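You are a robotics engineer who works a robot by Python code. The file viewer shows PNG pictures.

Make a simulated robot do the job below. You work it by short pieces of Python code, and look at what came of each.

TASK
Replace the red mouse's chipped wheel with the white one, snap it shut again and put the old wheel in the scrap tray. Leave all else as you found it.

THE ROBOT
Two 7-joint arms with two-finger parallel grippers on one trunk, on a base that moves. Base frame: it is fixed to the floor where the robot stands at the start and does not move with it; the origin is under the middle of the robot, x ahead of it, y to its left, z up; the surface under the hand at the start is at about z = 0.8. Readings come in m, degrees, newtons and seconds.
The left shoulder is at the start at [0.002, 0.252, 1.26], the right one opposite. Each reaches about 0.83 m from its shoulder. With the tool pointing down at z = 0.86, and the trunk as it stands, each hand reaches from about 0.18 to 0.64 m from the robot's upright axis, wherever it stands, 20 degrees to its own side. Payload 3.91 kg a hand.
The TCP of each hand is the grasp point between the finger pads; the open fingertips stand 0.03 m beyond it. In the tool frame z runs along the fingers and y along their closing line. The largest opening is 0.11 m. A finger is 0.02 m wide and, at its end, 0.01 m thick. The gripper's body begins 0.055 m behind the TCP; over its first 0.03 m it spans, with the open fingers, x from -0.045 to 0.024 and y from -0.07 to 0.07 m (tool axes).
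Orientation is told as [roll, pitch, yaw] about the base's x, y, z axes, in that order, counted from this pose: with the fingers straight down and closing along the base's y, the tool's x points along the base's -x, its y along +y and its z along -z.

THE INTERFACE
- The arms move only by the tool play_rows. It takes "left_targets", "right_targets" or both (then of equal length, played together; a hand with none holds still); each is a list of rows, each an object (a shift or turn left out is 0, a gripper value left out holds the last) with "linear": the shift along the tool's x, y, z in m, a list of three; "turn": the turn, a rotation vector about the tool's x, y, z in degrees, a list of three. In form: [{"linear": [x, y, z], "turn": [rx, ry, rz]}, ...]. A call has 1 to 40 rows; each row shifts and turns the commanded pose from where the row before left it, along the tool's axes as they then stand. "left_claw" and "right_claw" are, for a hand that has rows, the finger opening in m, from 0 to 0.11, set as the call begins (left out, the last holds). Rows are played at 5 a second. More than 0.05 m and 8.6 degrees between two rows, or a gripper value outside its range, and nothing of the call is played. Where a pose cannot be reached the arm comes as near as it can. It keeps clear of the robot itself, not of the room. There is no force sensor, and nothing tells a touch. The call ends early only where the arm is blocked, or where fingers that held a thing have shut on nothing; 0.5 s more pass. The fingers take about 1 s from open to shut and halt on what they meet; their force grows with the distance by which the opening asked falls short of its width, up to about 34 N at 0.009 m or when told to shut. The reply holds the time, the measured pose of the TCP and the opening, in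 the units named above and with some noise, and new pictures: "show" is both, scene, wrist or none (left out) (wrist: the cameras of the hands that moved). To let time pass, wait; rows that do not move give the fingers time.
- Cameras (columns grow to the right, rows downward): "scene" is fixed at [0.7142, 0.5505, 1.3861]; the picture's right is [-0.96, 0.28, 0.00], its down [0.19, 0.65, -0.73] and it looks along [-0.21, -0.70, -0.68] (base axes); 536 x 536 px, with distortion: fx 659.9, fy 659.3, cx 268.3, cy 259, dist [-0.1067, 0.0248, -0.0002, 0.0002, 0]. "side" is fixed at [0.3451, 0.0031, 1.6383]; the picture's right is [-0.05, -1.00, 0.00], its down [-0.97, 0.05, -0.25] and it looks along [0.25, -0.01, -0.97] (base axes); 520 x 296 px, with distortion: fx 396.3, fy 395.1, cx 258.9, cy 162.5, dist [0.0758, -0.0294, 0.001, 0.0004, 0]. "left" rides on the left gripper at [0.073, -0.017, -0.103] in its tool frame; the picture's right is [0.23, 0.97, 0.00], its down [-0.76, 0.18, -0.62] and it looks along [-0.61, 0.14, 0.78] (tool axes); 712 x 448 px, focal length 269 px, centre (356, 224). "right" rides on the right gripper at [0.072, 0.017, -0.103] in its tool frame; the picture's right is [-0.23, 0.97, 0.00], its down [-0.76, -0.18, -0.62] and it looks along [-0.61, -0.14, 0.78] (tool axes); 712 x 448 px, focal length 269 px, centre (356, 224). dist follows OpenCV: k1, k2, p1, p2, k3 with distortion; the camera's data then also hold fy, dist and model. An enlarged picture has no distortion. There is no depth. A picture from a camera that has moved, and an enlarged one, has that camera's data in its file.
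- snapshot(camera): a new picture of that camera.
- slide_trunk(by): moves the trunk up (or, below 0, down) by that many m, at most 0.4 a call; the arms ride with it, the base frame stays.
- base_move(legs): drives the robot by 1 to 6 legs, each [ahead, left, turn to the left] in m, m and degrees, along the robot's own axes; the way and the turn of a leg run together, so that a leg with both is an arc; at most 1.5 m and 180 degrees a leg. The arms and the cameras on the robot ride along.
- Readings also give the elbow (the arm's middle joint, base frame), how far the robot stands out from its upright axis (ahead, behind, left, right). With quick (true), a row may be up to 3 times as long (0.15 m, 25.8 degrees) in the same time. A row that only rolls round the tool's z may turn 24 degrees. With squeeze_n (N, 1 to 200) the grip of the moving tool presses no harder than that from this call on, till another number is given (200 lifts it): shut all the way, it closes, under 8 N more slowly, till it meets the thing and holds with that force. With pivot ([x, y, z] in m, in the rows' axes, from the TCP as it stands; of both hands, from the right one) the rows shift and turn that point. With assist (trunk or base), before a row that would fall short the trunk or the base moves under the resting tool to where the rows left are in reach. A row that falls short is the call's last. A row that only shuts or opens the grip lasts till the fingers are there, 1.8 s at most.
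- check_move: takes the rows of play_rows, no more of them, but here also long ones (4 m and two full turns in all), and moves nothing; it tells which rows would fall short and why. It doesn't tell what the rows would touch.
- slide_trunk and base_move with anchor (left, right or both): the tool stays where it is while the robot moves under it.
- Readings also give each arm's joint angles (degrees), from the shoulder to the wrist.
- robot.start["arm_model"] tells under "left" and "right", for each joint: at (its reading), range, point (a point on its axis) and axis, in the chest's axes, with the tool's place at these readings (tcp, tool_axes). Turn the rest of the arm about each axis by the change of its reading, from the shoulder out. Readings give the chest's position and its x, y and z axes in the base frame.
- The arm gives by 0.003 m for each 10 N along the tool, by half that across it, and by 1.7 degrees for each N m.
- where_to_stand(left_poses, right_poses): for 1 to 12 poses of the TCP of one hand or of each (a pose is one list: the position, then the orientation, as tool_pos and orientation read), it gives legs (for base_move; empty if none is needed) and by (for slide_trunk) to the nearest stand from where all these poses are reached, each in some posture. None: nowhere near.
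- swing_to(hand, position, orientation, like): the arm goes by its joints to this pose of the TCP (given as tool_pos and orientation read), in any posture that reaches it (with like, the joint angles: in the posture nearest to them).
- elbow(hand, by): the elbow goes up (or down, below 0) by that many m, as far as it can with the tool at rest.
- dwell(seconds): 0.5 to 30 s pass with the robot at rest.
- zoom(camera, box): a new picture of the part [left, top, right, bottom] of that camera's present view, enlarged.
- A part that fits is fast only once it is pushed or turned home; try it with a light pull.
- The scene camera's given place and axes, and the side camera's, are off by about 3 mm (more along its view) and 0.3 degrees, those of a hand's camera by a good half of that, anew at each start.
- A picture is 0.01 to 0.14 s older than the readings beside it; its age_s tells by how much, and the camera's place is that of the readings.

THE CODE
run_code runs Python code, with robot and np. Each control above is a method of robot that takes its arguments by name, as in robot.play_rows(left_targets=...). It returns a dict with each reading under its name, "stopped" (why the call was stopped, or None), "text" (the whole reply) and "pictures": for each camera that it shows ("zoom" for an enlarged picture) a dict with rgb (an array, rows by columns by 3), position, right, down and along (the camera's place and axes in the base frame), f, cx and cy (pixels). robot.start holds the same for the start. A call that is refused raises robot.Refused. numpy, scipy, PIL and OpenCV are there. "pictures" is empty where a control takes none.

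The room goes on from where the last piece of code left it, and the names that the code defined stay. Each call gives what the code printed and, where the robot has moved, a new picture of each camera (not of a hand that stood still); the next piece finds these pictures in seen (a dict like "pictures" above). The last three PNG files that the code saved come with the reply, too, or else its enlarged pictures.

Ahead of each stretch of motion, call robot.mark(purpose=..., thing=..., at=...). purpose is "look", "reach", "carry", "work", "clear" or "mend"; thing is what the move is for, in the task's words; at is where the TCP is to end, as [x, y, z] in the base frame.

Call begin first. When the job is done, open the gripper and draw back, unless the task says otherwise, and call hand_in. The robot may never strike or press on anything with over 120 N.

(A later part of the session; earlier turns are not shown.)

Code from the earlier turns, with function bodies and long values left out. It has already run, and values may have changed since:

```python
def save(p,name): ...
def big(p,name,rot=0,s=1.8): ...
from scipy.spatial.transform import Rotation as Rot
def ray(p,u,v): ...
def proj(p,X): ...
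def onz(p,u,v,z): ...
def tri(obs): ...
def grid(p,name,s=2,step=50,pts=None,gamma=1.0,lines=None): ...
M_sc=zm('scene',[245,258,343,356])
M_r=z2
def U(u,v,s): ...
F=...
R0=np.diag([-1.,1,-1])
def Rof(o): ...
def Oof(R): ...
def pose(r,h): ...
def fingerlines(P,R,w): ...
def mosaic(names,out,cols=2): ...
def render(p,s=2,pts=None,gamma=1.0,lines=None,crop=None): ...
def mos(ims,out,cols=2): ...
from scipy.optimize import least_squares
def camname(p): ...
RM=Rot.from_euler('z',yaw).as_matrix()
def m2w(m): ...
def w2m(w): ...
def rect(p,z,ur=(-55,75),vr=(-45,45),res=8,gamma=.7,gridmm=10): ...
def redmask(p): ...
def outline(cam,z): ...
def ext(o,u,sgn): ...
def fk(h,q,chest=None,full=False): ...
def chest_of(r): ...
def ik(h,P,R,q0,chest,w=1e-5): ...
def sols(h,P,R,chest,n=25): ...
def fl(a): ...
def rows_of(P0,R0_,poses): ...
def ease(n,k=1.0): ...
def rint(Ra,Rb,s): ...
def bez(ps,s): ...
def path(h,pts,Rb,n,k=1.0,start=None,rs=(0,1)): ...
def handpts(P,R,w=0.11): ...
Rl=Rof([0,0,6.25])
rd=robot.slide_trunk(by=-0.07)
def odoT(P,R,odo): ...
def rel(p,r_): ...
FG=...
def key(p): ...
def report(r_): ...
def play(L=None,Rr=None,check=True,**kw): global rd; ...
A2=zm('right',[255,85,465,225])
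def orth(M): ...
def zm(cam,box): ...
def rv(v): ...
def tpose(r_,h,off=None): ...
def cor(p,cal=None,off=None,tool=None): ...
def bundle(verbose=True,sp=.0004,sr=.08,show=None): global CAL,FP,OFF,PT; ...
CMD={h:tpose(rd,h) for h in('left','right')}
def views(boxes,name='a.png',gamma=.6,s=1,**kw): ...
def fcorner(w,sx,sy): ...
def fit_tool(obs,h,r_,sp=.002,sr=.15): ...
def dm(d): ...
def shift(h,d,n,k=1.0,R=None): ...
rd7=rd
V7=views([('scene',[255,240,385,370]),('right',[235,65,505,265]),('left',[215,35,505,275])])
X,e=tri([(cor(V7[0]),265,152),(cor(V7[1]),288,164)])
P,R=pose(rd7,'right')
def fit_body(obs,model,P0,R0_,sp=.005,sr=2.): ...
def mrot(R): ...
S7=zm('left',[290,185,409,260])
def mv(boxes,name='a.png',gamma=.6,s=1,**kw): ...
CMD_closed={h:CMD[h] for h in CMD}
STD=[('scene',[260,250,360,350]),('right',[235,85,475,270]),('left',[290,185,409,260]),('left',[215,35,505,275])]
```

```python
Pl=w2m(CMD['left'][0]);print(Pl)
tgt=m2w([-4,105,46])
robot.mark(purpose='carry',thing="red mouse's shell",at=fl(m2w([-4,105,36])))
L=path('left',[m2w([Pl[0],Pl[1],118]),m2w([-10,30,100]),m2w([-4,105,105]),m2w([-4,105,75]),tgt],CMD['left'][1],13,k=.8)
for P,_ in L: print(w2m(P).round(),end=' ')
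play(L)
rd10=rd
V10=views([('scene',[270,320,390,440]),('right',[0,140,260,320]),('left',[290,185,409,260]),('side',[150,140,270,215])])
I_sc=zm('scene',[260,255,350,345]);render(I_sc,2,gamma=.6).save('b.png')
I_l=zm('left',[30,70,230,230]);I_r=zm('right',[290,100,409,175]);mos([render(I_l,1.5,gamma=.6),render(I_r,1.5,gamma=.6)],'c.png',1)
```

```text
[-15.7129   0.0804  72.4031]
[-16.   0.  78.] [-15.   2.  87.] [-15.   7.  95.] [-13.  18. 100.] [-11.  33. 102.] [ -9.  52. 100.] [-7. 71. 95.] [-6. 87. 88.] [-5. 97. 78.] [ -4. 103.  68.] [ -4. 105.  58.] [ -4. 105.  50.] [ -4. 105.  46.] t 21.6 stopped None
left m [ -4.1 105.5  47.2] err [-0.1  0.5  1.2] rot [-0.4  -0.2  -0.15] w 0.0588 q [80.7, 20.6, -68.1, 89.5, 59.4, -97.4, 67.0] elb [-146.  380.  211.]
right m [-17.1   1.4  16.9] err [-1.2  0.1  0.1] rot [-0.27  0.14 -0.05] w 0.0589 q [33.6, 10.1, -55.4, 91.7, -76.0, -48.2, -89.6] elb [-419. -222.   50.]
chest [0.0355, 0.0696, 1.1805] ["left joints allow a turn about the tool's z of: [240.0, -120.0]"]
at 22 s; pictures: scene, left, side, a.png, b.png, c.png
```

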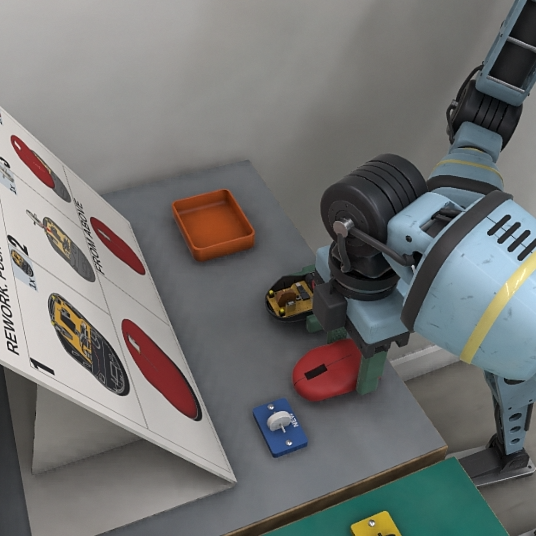

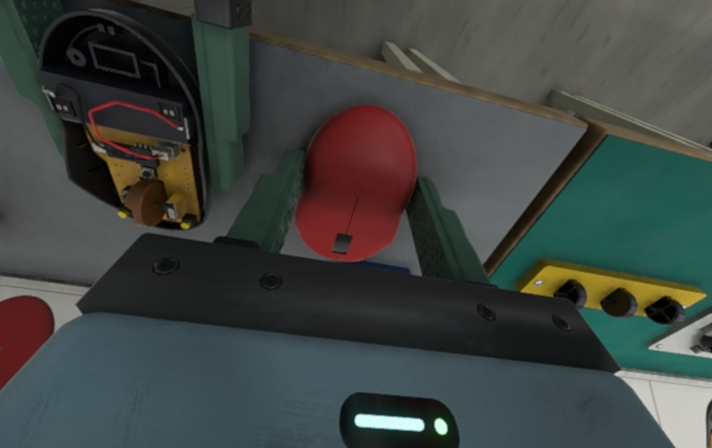

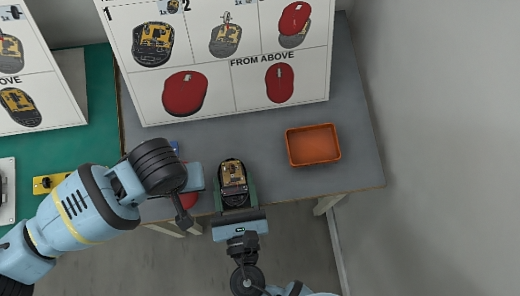

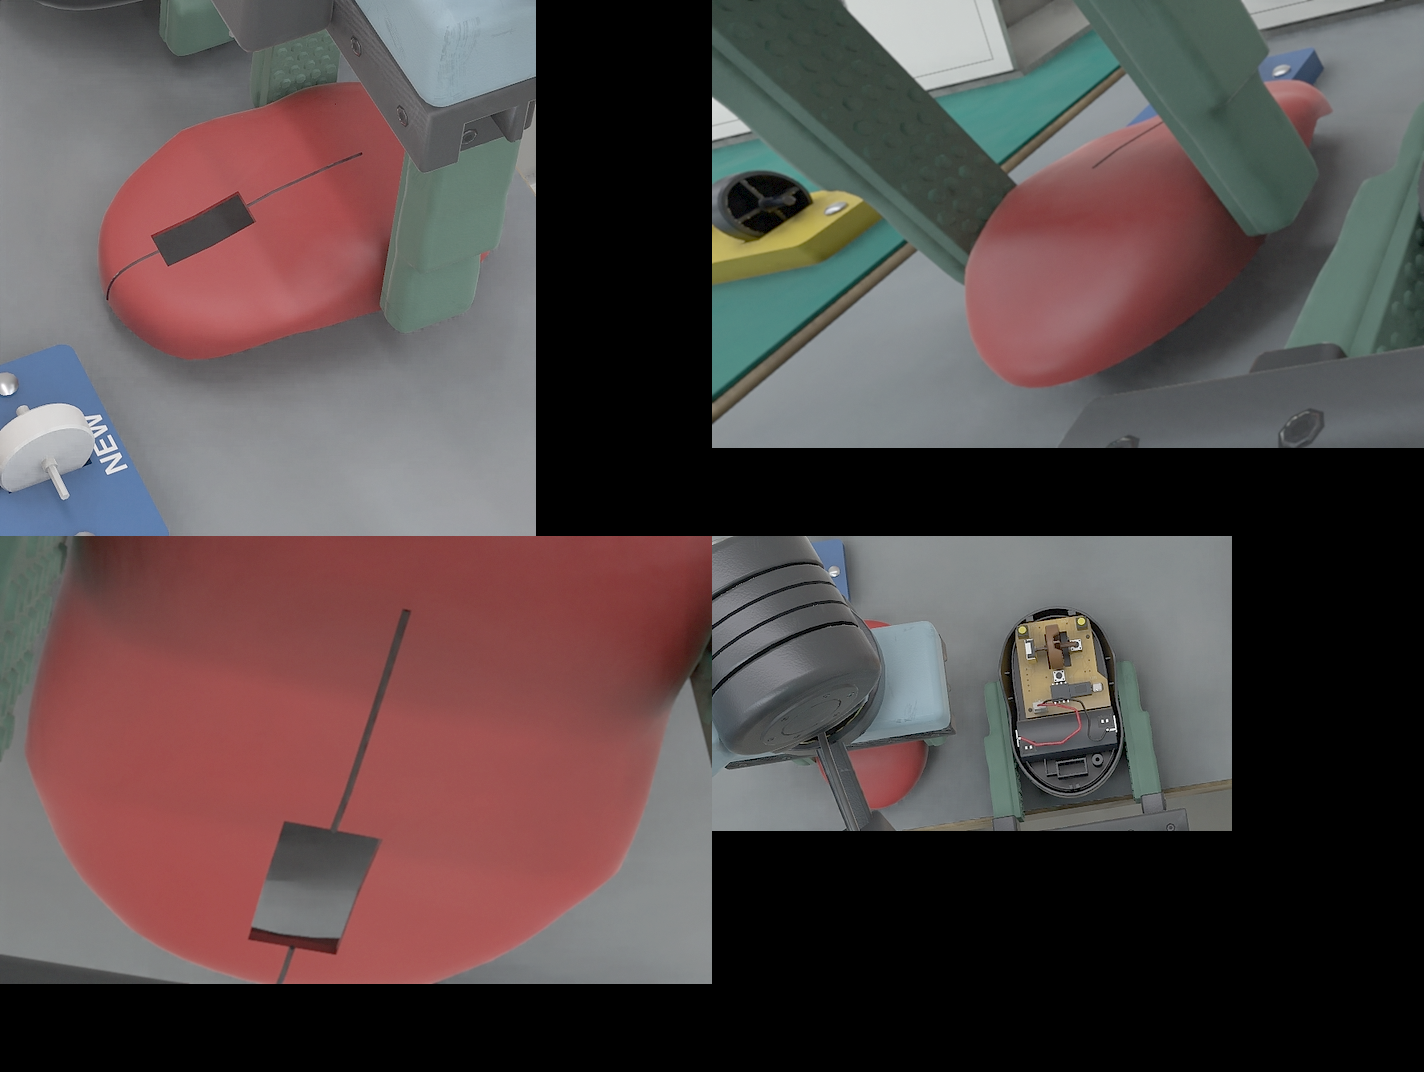

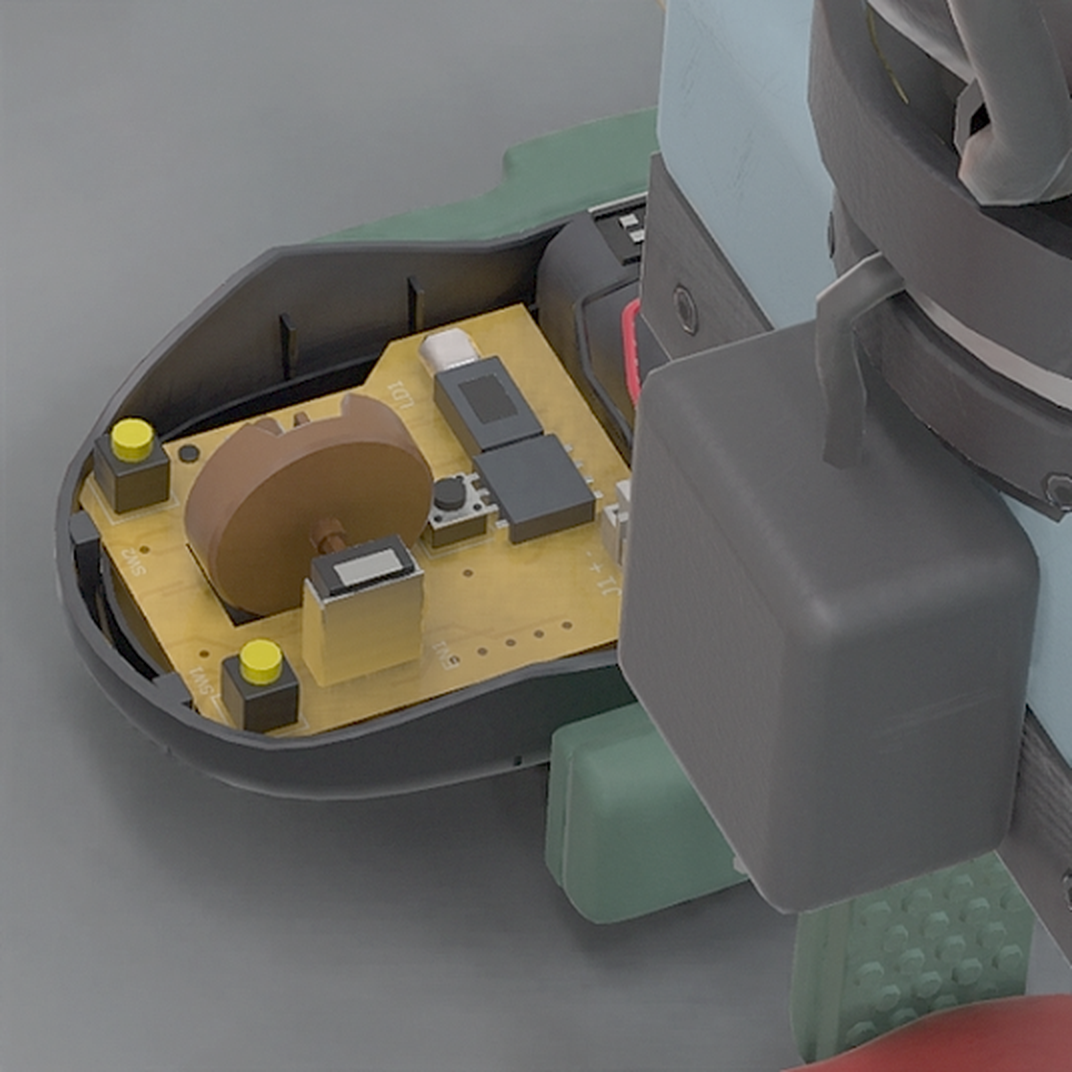

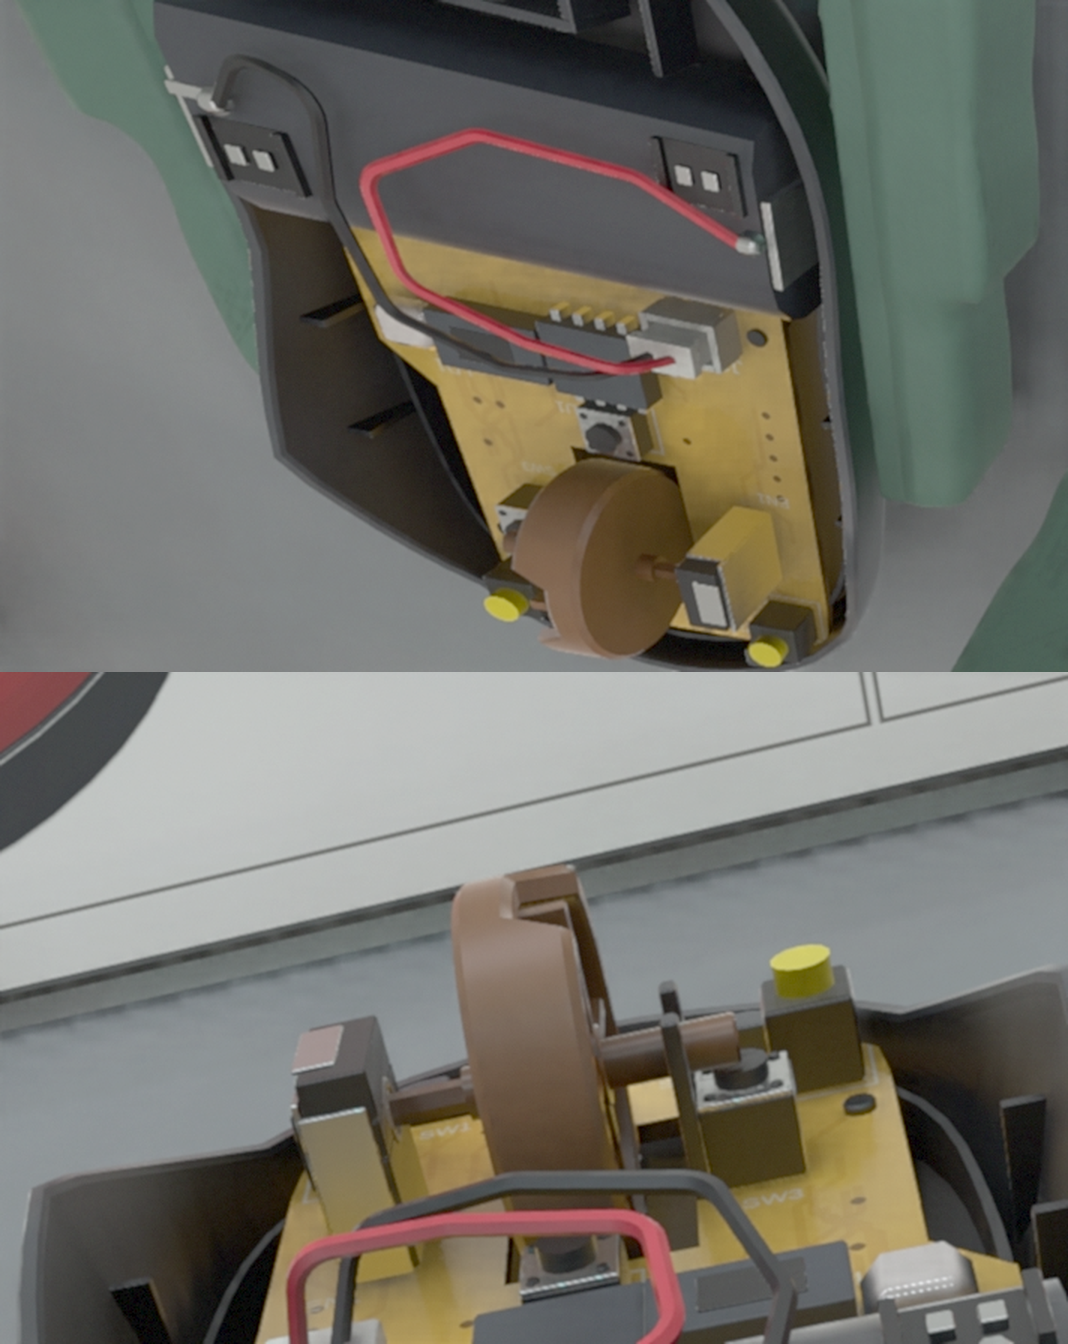

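```python
X,e=tri([(cor(M_sc),*U(92,681,2)),(cor(M_r),*U(662,618,1.5))]);print('front of groove',w2m(X),e)
I_si=zm('side',[190,150,277,200]);render(I_si,3,gamma=.6).crop((380,0,1130,885)).save('a.png')
render(I_r,2,gamma=.55).save('b.png')
I_l2=zm('left',[95,160,214,235]);render(I_l2,2,gamma=.55).save('c.png')
```

```text
front of groove [67.4145  2.5986 14.0983] [0.21, 0.21]
at 22 s; pictures: a.png, b.png, c.png
```

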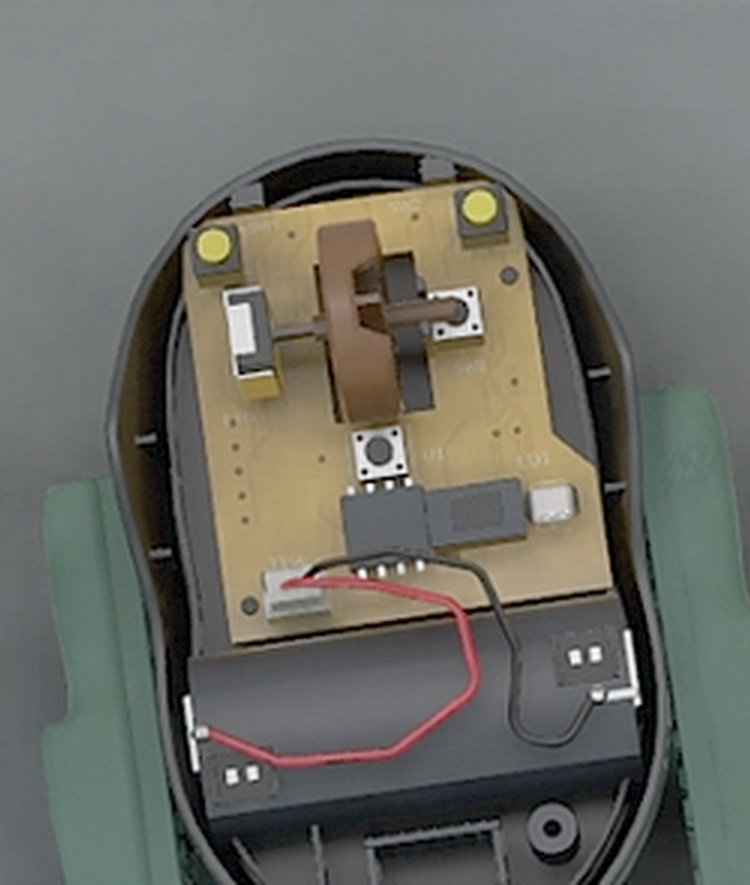

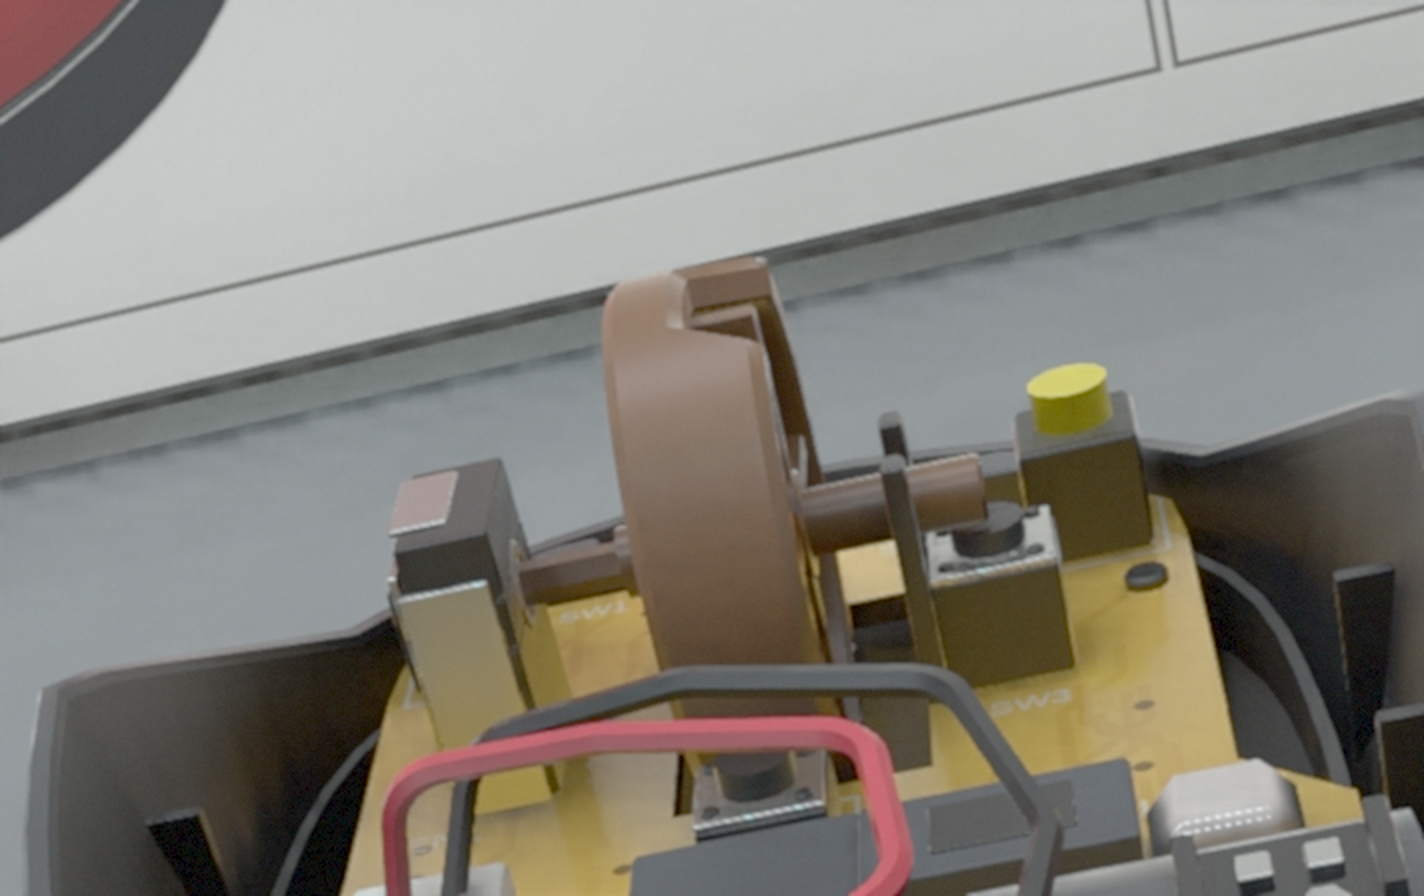

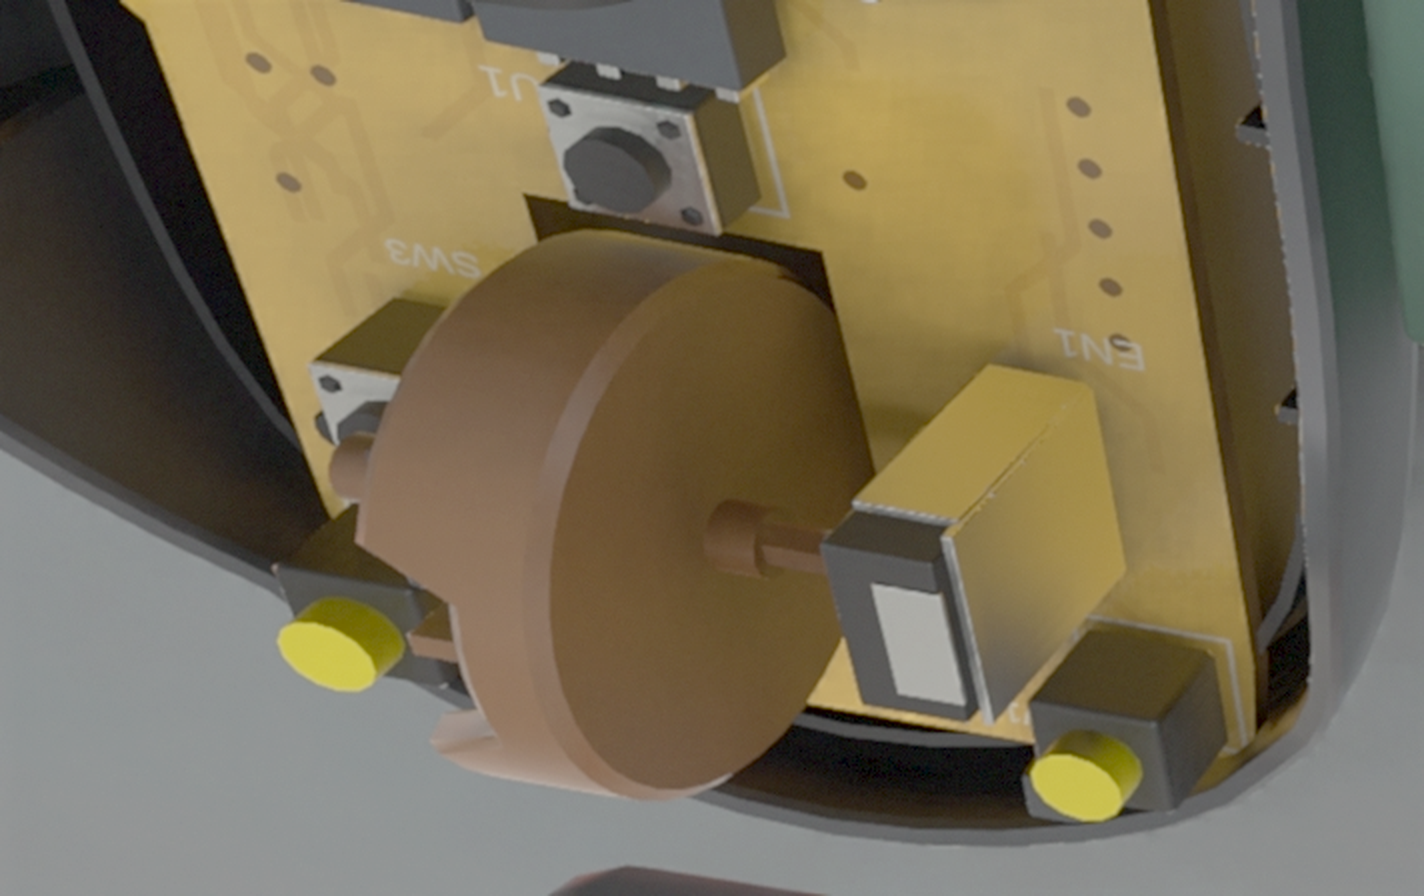

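```python
def si(u,v): return (I_si,*U(u+380,v,3))
def sc(u,v): return (I_sc,*U(u,v,2))
def rr_(u,v): return (I_r,*U(u,v,2))
def ll(u,v): return (I_l2,*U(u,v,2))
BF={'ybL':[si(213,245),sc(261,655),ll(1080,785)],'ybR':[si(479,206),sc(131,433),rr_(1067,381),ll(330,654)],
'rsw':[si(379,449),sc(448,487),ll(610,178)],'via_a':[si(322,459),sc(467,573),ll(854,180)],
'r1':[si(245,520),sc(567,625),ll(1078,107)],'r2':[si(242,496),sc(539,634),ll(1089,168)],'r3':[si(239,471),sc(510,643),ll(1099,228)],'r4':[si(236,447),sc(482,652),ll(1110,287)],
'vr1':[si(514,382),rr_(1144,705),ll(288,182)],'vr2':[si(517,430),rr_(1143,766),ll(258,62)],
'wFR':[sc(332,565),rr_(457,470),ll(898,694)],'wRR':[sc(392,549),rr_(445,523),ll(871,583)],'wRL':[sc(402,568),rr_(391,532),ll(936,592)],'wFL':[sc(342,586),rr_(403,481),ll(965,705)],
'eFR':[sc(311,558),rr_(499,459),ll(861,709)],'eRR':[sc(399,535),rr_(488,533),ll(822,541)],
'othick':[si(459,308),rr_(982,484)]}
F.update(BF)
FG.append((I_sc,*U(553,733,2),'right',rd10,1,-1))
bundle(show=list(BF))
def onplane(q,u,v,axis,val):
    o,d=ray(q,u,v);o=w2m(o);d=d@RM;return o+d*(val-o[axis])/d[axis]
qr=cor(I_r);ua=w2m(PT['othick'])[0]
for n,uv,du in (('hub',(524,584),0),('postF',(890,416),2.5),('postR',(892,460),-2.5),('collar',(618,560),0)): print(n,onplane(qr,*U(*uv,2),0,ua+du).round(1))
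```

```text
slot_FL left [0.3154 0.4247]
slot_FR left [ 0.4951 -0.0716]
fing left right 11.4 1 1 [ 0.4806 -0.162 ]
fing right scene 11.4 1 -1 [-0.1599  0.4934]
cost 90.97821082606663 FP [-0.2468  0.825  -0.3213]
scene [-0.4     2.9723 -0.3501] [-0.1345  0.0798 -0.0344]
side [-1.9244 -0.1488 -3.0949] [ 0.2271 -0.0637 -0.0402]
left [-1.3709  0.2283  2.0413] [ 0.0024  0.0822 -0.0034]
right [-1.2798 -1.0967  0.7124] [-0.0164  0.0281 -0.0751]
('left', 0.0) [ 0.09 -0.13 -0.05] [-0.    0.04  0.02]
('left', 7.4) [0.02 0.34 0.13] [0.03 0.01 0.08]
('left', 11.4) [-0.03  0.74  0.55] [ 0.02 -0.03 -0.01]
('left', 21.6) [-0.16  0.28 -0.19] [ 0.02 -0.   -0.  ]
('right', 0.0) [-0.41 -0.02 -0.25] [-0.09 -0.01  0.08]
('right', 4.0) [-0.12 -0.12 -0.16] [ 0.02 -0.03 -0.15]
('right', 7.4) [-0.05 -0.37 -0.14] [-0.03  0.02  0.02]
('right', 8.8) [-0.21 -0.42  0.27] [ 0.03 -0.02 -0.06]
('right', 11.4) [ 0.11 -0.06 -0.42] [0.07 0.06 0.05]
('right', 21.6) [ 0.72 -0.4   0.32] [-0.01 -0.01 -0.02]
ybL [37.5 16.7 32.8]
ybR [ 37.4 -15.4  32.7]
rsw [10.5  0.8 29.7]
via_a [11.5  7.8 25. ]
r1 [ 5.5 17.9 25.1]
r2 [ 8.5 17.8 25. ]
r3 [11.6 17.8 25. ]
r4 [14.6 17.7 24.9]
vr1 [ 17.3 -16.2  24.9]
vr2 [ 11.4 -15.7  24.9]
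wFR [28.6 13.1 38.1]
wRR [22.5 13.2 38.1]
wRL [22.5 15.7 38.1]
wFL [28.8 15.7 38. ]
eFR [30.  11.2 37.8]
eRR [21.  11.3 37.7]
othick [ 25.2 -10.9  33.4]
hub [25.2 11.  33.4]
postF [27.7 -7.2 36.5]
postR [22.7 -7.1 36.3]
collar [25.2  6.4 33.5]
at 22 s; pictures: none, as the robot has not moved
```

```python
print('front',onplane(cor(M_sc),*U(92,682,2),1,0))
print('front now',onplane(cor(V10[0]),108,299,1,105.6), 'groove end now',w2m(tri([(cor(V10[0]),362,154),(cor(V10[1]),1094-712,166)])[0]))
q=cor(A2)
for uv in ((600,723),(650,722),(700,714),(750,703)): print('rear',onplane(q,*U(*uv,2),0,-38.6))
print('wires',[w2m(tri([(cor(a[0]),a[1],a[2]),(cor(b[0]),b[1],b[2])])[0]).round(1) for a,b in ((si(390,551),rr_(680,678)),(si(480,569),rr_(940,678)),(si(460,602),rr_(862,738)))])
```

```text
front [66.1126  0.     10.5005]
front now [ 61.9132 105.6     11.4651] groove end now [ -3.8726 105.6742  35.1213]
rear [-38.6      8.5067  13.8002]
rear [-38.6      4.4115  12.9336]
rear [-38.6      0.1637  12.7412]
rear [-38.6     -4.116   12.8368]
wires [array([-4.2,  0.9, 40.2]), array([-7.9, -9. , 39.7]), array([-11.4,  -6.1,  39.7])]
at 22 s; pictures: none, as the robot has not moved
```

```python
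def mturn(R,d): return rv(RM@np.radians(np.array(d,float)))@R
robot.mark(purpose='carry',thing="red mouse's shell",at=fl(CMD['left'][0]+dm([0,0,-12])))
play(shift('left',[0,0,-12],4,R=mturn(CMD['left'][1],[0.2,-1.0,0])))
rd11=rd;CMD_shell=CMD['left']
SH=[('scene',[270,320,390,440]),('right',[0,140,260,320]),('left',[290,185,409,260])]
V11=views(SH)
```

```text
t 22.6 stopped None
left m [ -4.  106.3  36.1] err [0.  1.3 2.1] rot [-0.   -0.2  -0.15] w 0.0588 q [79.9, 20.3, -69.0, 89.0, 57.7, -96.3, 67.1] elb [-153.  378.  206.]
right m [-17.2   1.4  17. ] err [-1.3  0.1  0.2] rot [-0.28  0.12  0.05] w 0.0589 q [33.6, 10.1, -55.4, 91.7, -76.0, -48.2, -89.6] elb [-419. -222.   50.]
chest [0.0353, 0.0696, 1.1805] ["left joints allow a turn about the tool's z of: [240.0, -120.0]"]
at 23 s; pictures: scene, right, left, side, a.png
```

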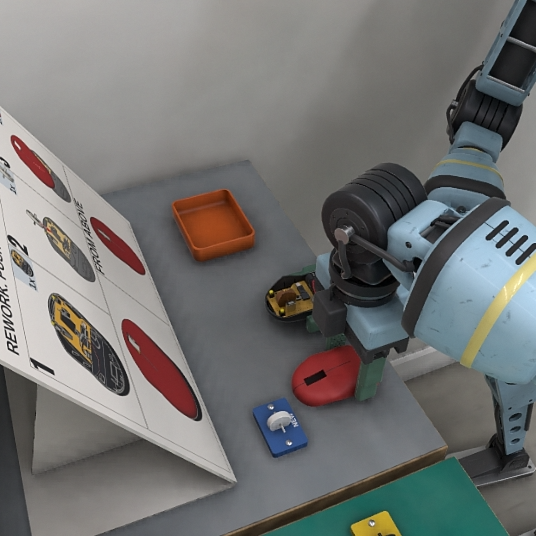

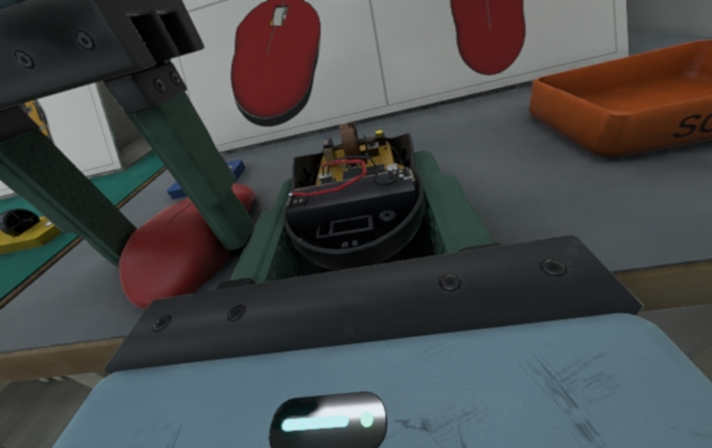

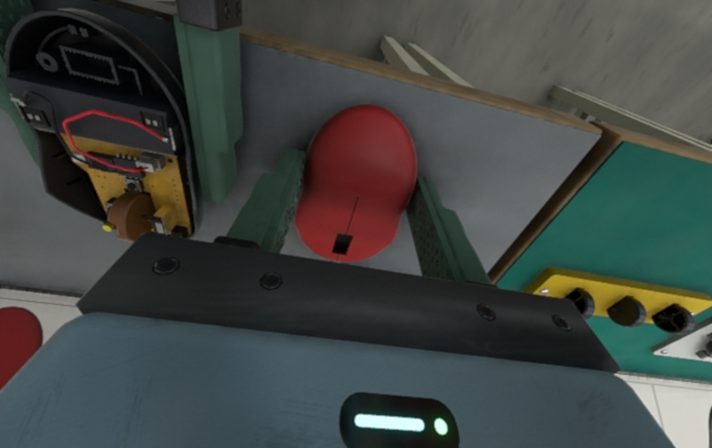

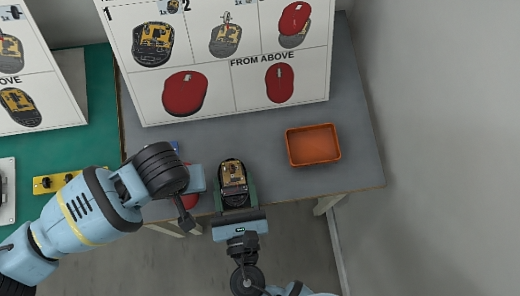

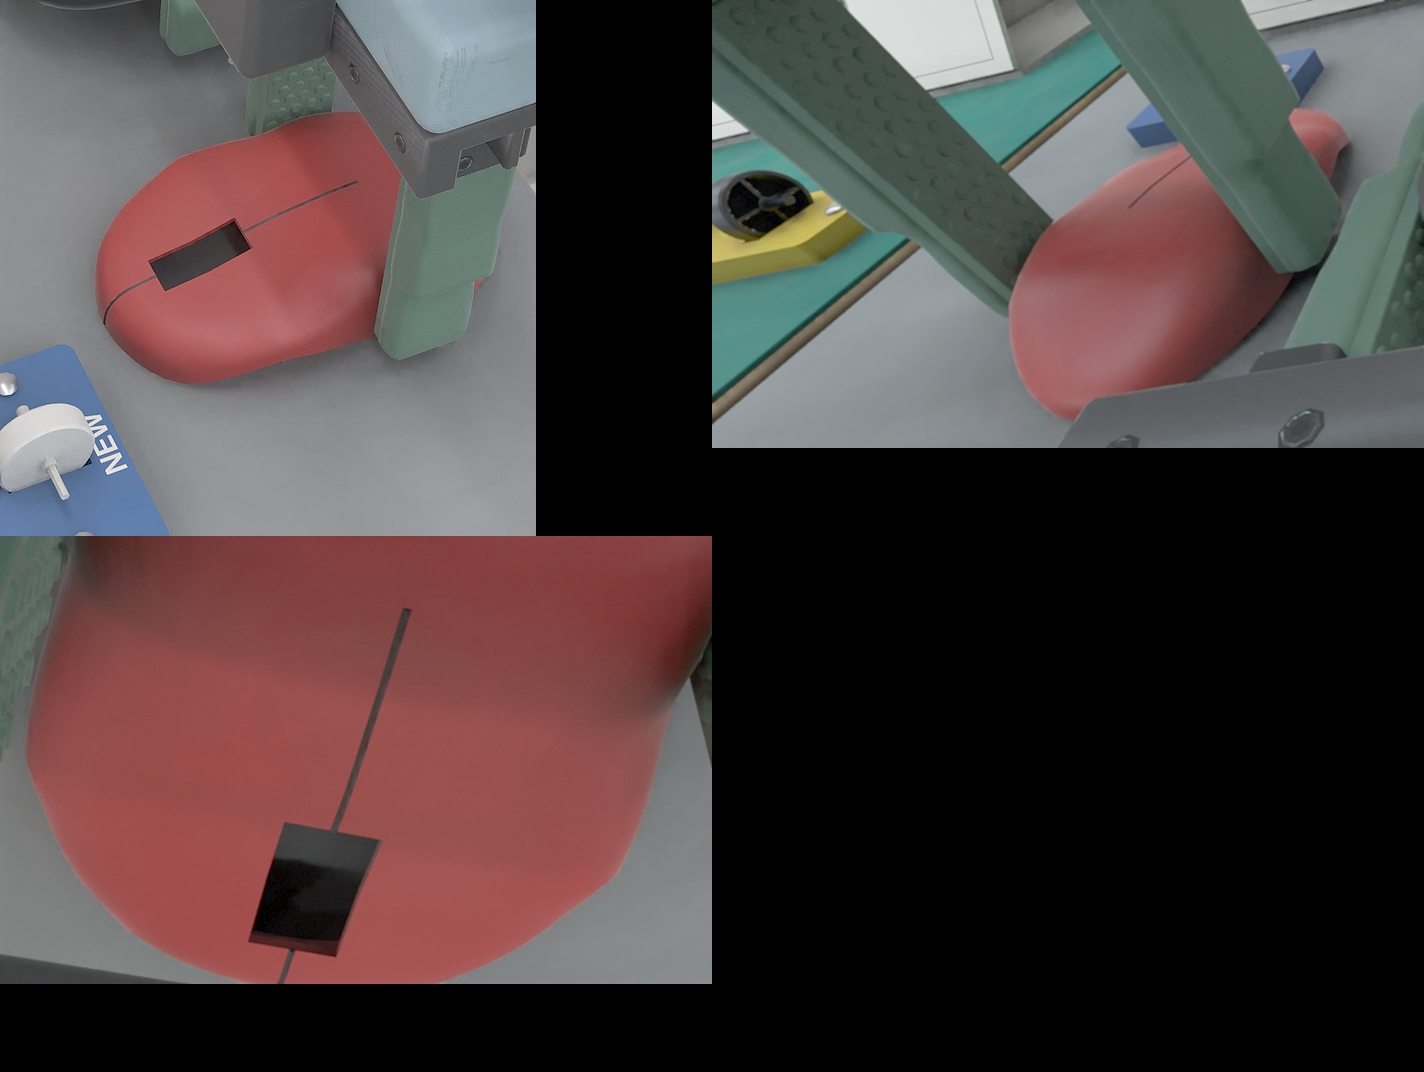

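```python
# rebase the left command on the mean of the last readings
P,R=CMD['left'];CMD['left']=(P+dm([-0.1,0.7,1.3]),mturn(R,[-0.35,-0.25,-0.15]))
CMD_shell=CMD['left']
CMD_closed['left']=(CMD_closed['left'][0]+dm([-0.1,0.7,1.3]),mturn(CMD_closed['left'][1],[-0.35,-0.25,-0.15]))
robot.mark(purpose='clear',thing="red mouse's shell",at=fl(CMD['left'][0]))
play(shift('left',[0,0,0],1),left_claw=0.07,check=False)
rd12=rd;V12=[zm(*b) for b in SH]
robot.mark(purpose='reach',thing="chipped wheel",at=fl(m2w([25.4,1.1,69])))
L=path('left',[m2w([-4,105.7,85]),m2w([-4,105.7,90]),m2w([20,40,100]),m2w([25.4,1.1,95]),m2w([25.4,1.1,82])],Rl,11,k=.8)
for P,_ in L: print(w2m(P).round(),end=' ')
play(L)
rd13=rd
WV=[('scene',[250,245,340,335]),('right',[290,100,409,175]),('left',[310,125,429,200])]
V13=views(WV+[('scene',[270,320,390,440])])
mos([render(p,1,gamma=.6) for p in V12],'b.png')
```

```text
t 23.2 stopped None
left m [ -4.5 105.3  34.8] err [-0.4 -0.4 -0.5] rot [0.35 0.05 0.  ] w 0.0698 q [79.8, 20.4, -69.0, 89.0, 57.5, -96.1, 67.2] elb [-153.  373.  208.]
right m [-17.1   1.3  16.8] err [-1.2  0.   0. ] rot [-0.18  0.09 -0.05] w 0.0589 q [33.6, 10.1, -55.4, 91.7, -76.0, -48.2, -89.6] elb [-419. -222.   50.]
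chest [0.0355, 0.0696, 1.1805] ["left joints allow a turn about the tool's z of: [240.0, -120.0]"]
[ -4. 106.  44.] [ -4. 105.  57.] [ -3. 102.  71.] [ 1. 92. 81.] [ 6. 76. 89.] [12. 54. 93.] [18. 32. 93.] [23. 15. 91.] [25.  5. 88.] [25.  2. 84.] [25.  1. 82.] t 25.8 stopped None
left m [23.8  0.3 81.1] err [-1.6 -0.8 -0.9] rot [ 0.2  -0.2  -0.05] w 0.0698 q [88.9, 1.5, -69.0, 66.7, 59.3, -97.6, 64.9] elb [-132.  268.  247.]
right m [-17.1   1.4  16.9] err [-1.2  0.1  0.1] rot [-0.27  0.13  0.05] w 0.0589 q [33.6, 10.1, -55.4, 91.6, -76.0, -48.2, -89.6] elb [-416. -224.   50.]
chest [0.0355, 0.0697, 1.1807] ["left joints allow a turn about the tool's z of: [240.0, -130.0]"]
at 26 s; pictures: scene, left, side, a.png, b.png
```

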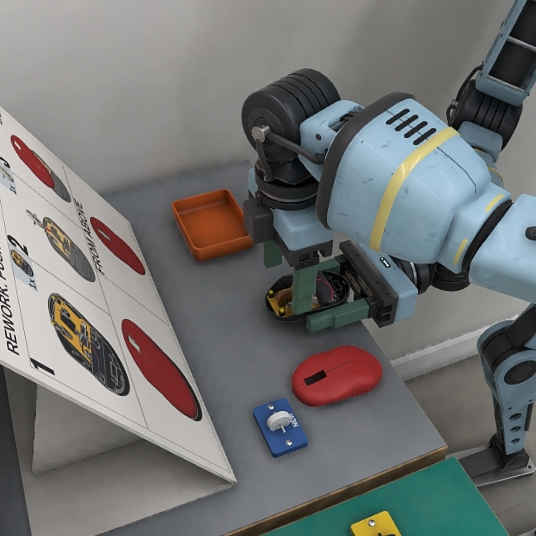

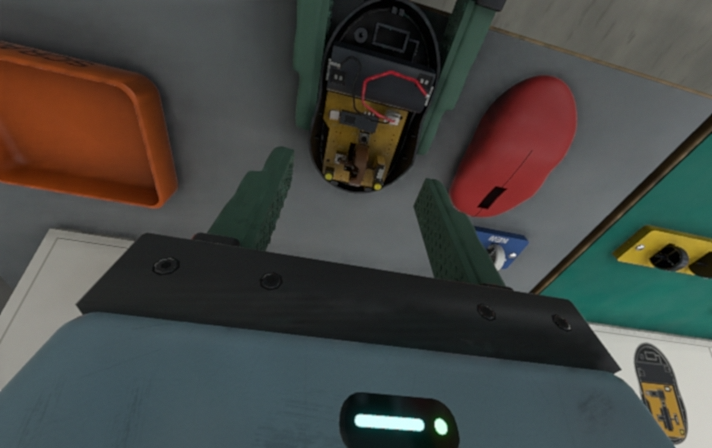

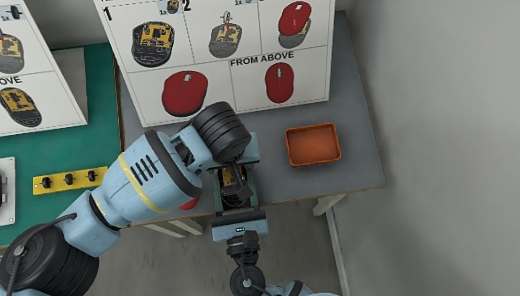

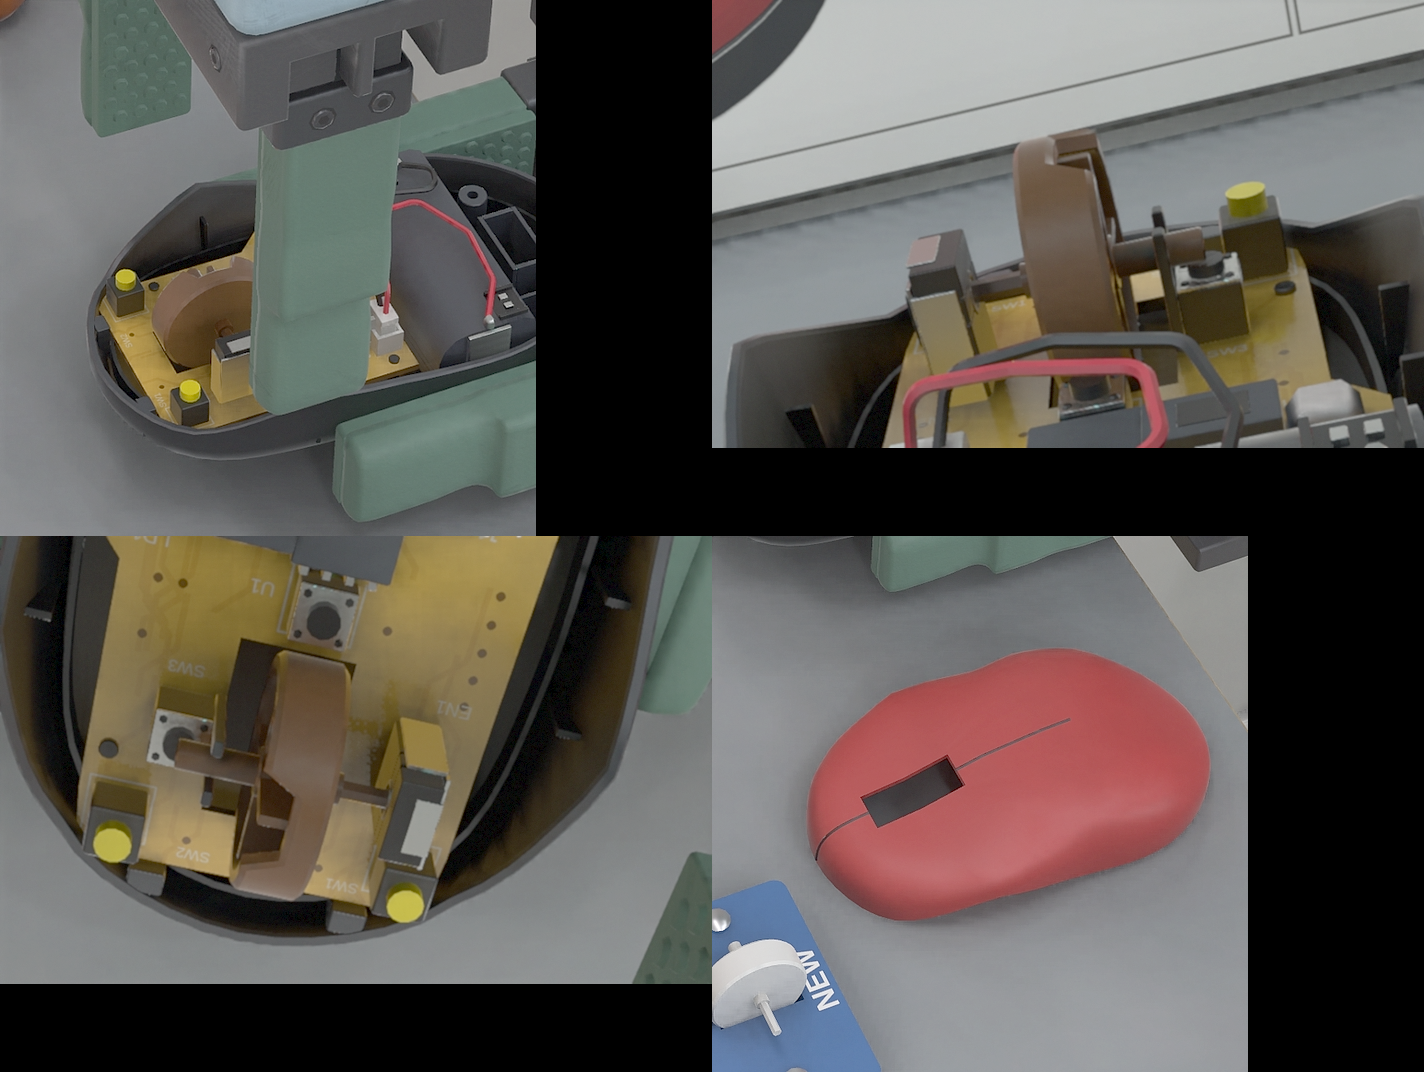

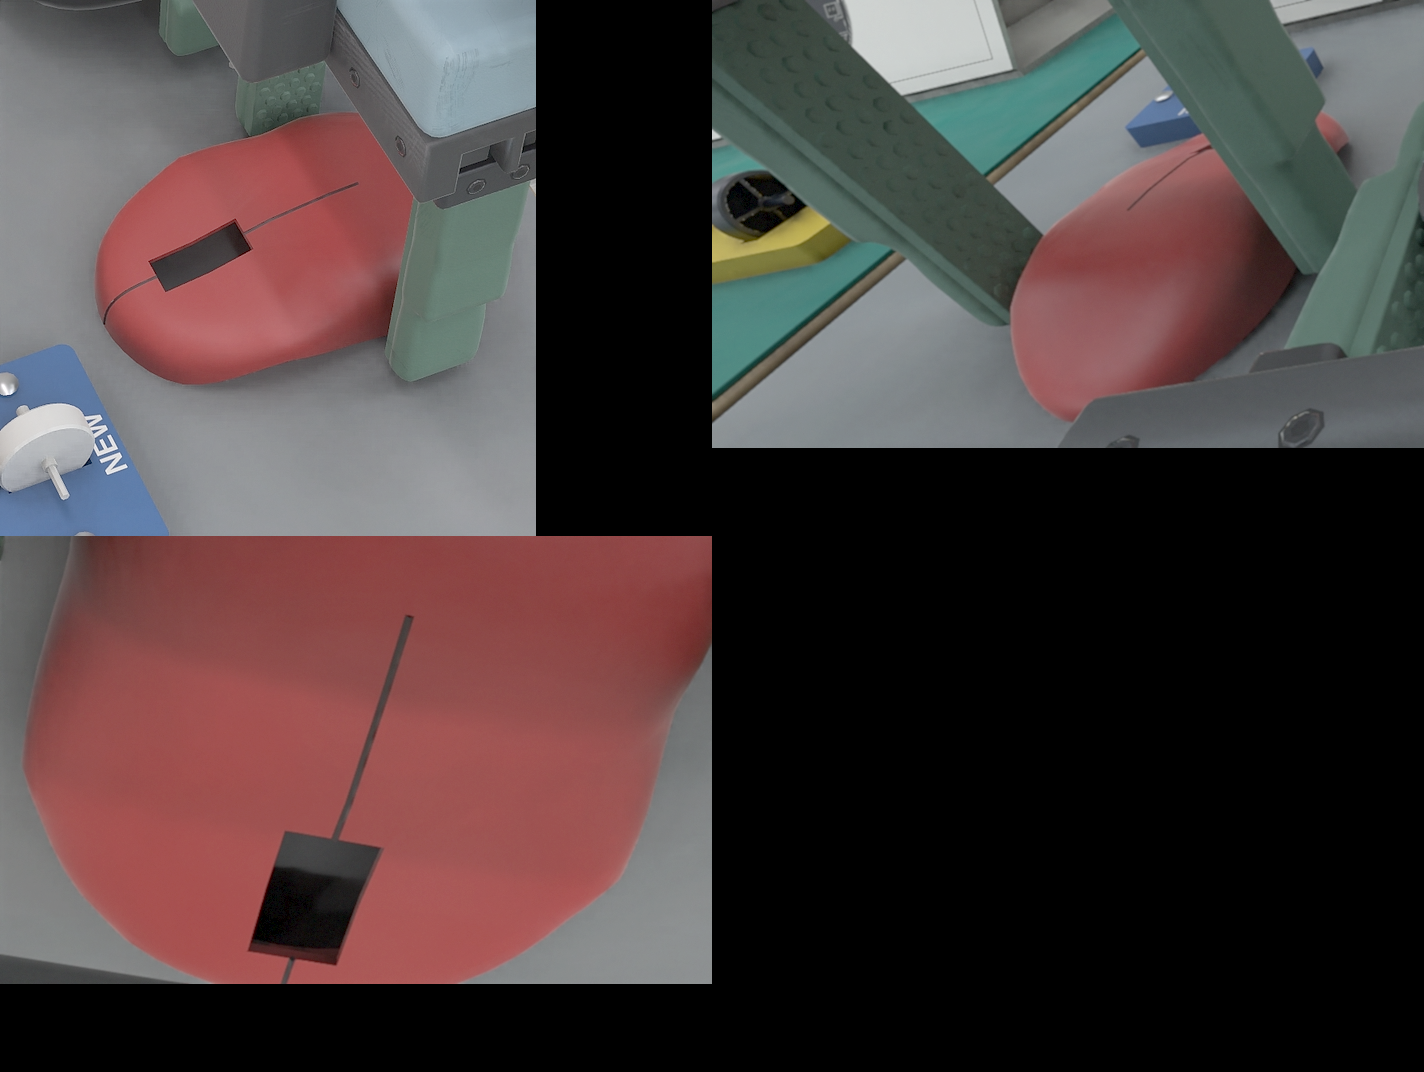

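```python
p=V13[2]
for k,uv in dict(ybL=(405,904),ybR=(112,845),rsw=(323,623),via_a=(387,631),r1=(500,596),r2=(491,625),r3=(482,653),r4=(472,680),vr1=(142,633),vr2=(158,577),wRR=(418,798),wRL=(442,803),wFL=(426,856),wFR=(403,852),othick=(178,756)).items():
    F[k].append((p,uv[0],uv[1]-536))
FG+=[(V13[0],99,138,'left',rd13,-1,-1),(V13[0],191,111,'left',rd13,1,-1)]
bundle(show=list(BF))
P,R=tpose(rd13,'left');print(w2m(P),mrot(R@R0))
def wheel_lines(C,Rw=np.eye(3),r=12.,hw=3.3,lh=13.1,lt=12.0):
    t=np.linspace(0,2*np.pi,49);L=[]
    def W(a): return m2w(np.array(C)+np.array(a)@Rw.T)
    for s in(-1,1): L.append(W(np.stack([r*np.cos(t),np.full_like(t,s*hw),r*np.sin(t)],1)))
    L.append(W(np.stack([1.1*np.cos(t),np.full_like(t,lh),1.1*np.sin(t)],1)));L.append(W(np.stack([1.5*np.cos(t),np.full_like(t,-lt),1.5*np.sin(t)],1)))
    L.append(W([[0,-lt,0],[0,lh,0]]));return L
C0=[25.3,1.1,33.4]
mos([render(cor(p),1,gamma=.6,lines=wheel_lines(C0)) for p in (V13[2],I_r,I_l2,I_sc)],'a.png')
```

```text
slot_FL left [0.3166 0.4186]
slot_FR left [ 0.4975 -0.0729]
fing left right 11.4 1 1 [ 0.4814 -0.1636]
fing right scene 11.4 1 -1 [-0.1857  0.4895]
cost 99.00329226649995 FP [-0.2399  0.7992 -0.473 ]
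scene [-0.1054  2.9363 -0.0958] [-0.133   0.0716 -0.0374]
side [-1.9314 -0.0382 -2.9464] [ 0.223  -0.0614 -0.0481]
left [-1.3714  0.3654  2.0259] [0.0196 0.074  0.0186]
right [-1.2743 -1.0201  0.6458] [-0.0185  0.0273 -0.0821]
('left', 0.0) [-0.04 -0.13 -0.11] [-0.01  0.06  0.03]
('left', 7.4) [-0.03  0.32  0.11] [0.03 0.02 0.07]
('left', 11.4) [-0.21  0.74  0.44] [ 0.01 -0.02 -0.  ]
('left', 21.6) [-0.32  0.21 -0.32] [ 0.02  0.   -0.01]
('left', 25.8) [0.8  0.1  0.37] [ 0.02 -0.02 -0.03]
('right', 0.0) [-0.55  0.03 -0.36] [-0.09  0.    0.09]
('right', 4.0) [-0.14 -0.13 -0.15] [ 0.02 -0.02 -0.15]
('right', 7.4) [-0.06 -0.38 -0.15] [-0.03  0.02  0.02]
('right', 8.8) [-0.24 -0.46  0.29] [ 0.03 -0.02 -0.05]
('right', 11.4) [ 0.1  -0.05 -0.38] [0.07 0.06 0.05]
('right', 21.6) [ 0.67 -0.39  0.32] [-0.01 -0.01 -0.02]
ybL [37.3 16.6 32.7]
ybR [ 37.2 -15.4  32.7]
rsw [10.3  0.7 29.6]
via_a [11.3  7.7 25. ]
r1 [ 5.3 17.8 25. ]
r2 [ 8.3 17.8 25. ]
r3 [11.4 17.8 25. ]
r4 [14.4 17.7 24.9]
vr1 [ 17.1 -16.3  24.9]
vr2 [ 11.2 -15.7  24.9]
wFR [28.3 13.1 38.2]
wRR [22.2 13.2 38.1]
wRL [22.3 15.7 38.1]
wFL [28.5 15.7 38. ]
eFR [29.8 11.2 37.8]
eRR [20.7 11.3 37.7]
othick [ 25.2 -10.8  33.4]
[24.5647  0.2911 81.4677] [ 0.22 -0.22 -0.08]
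at 26 s; pictures: a.png
```

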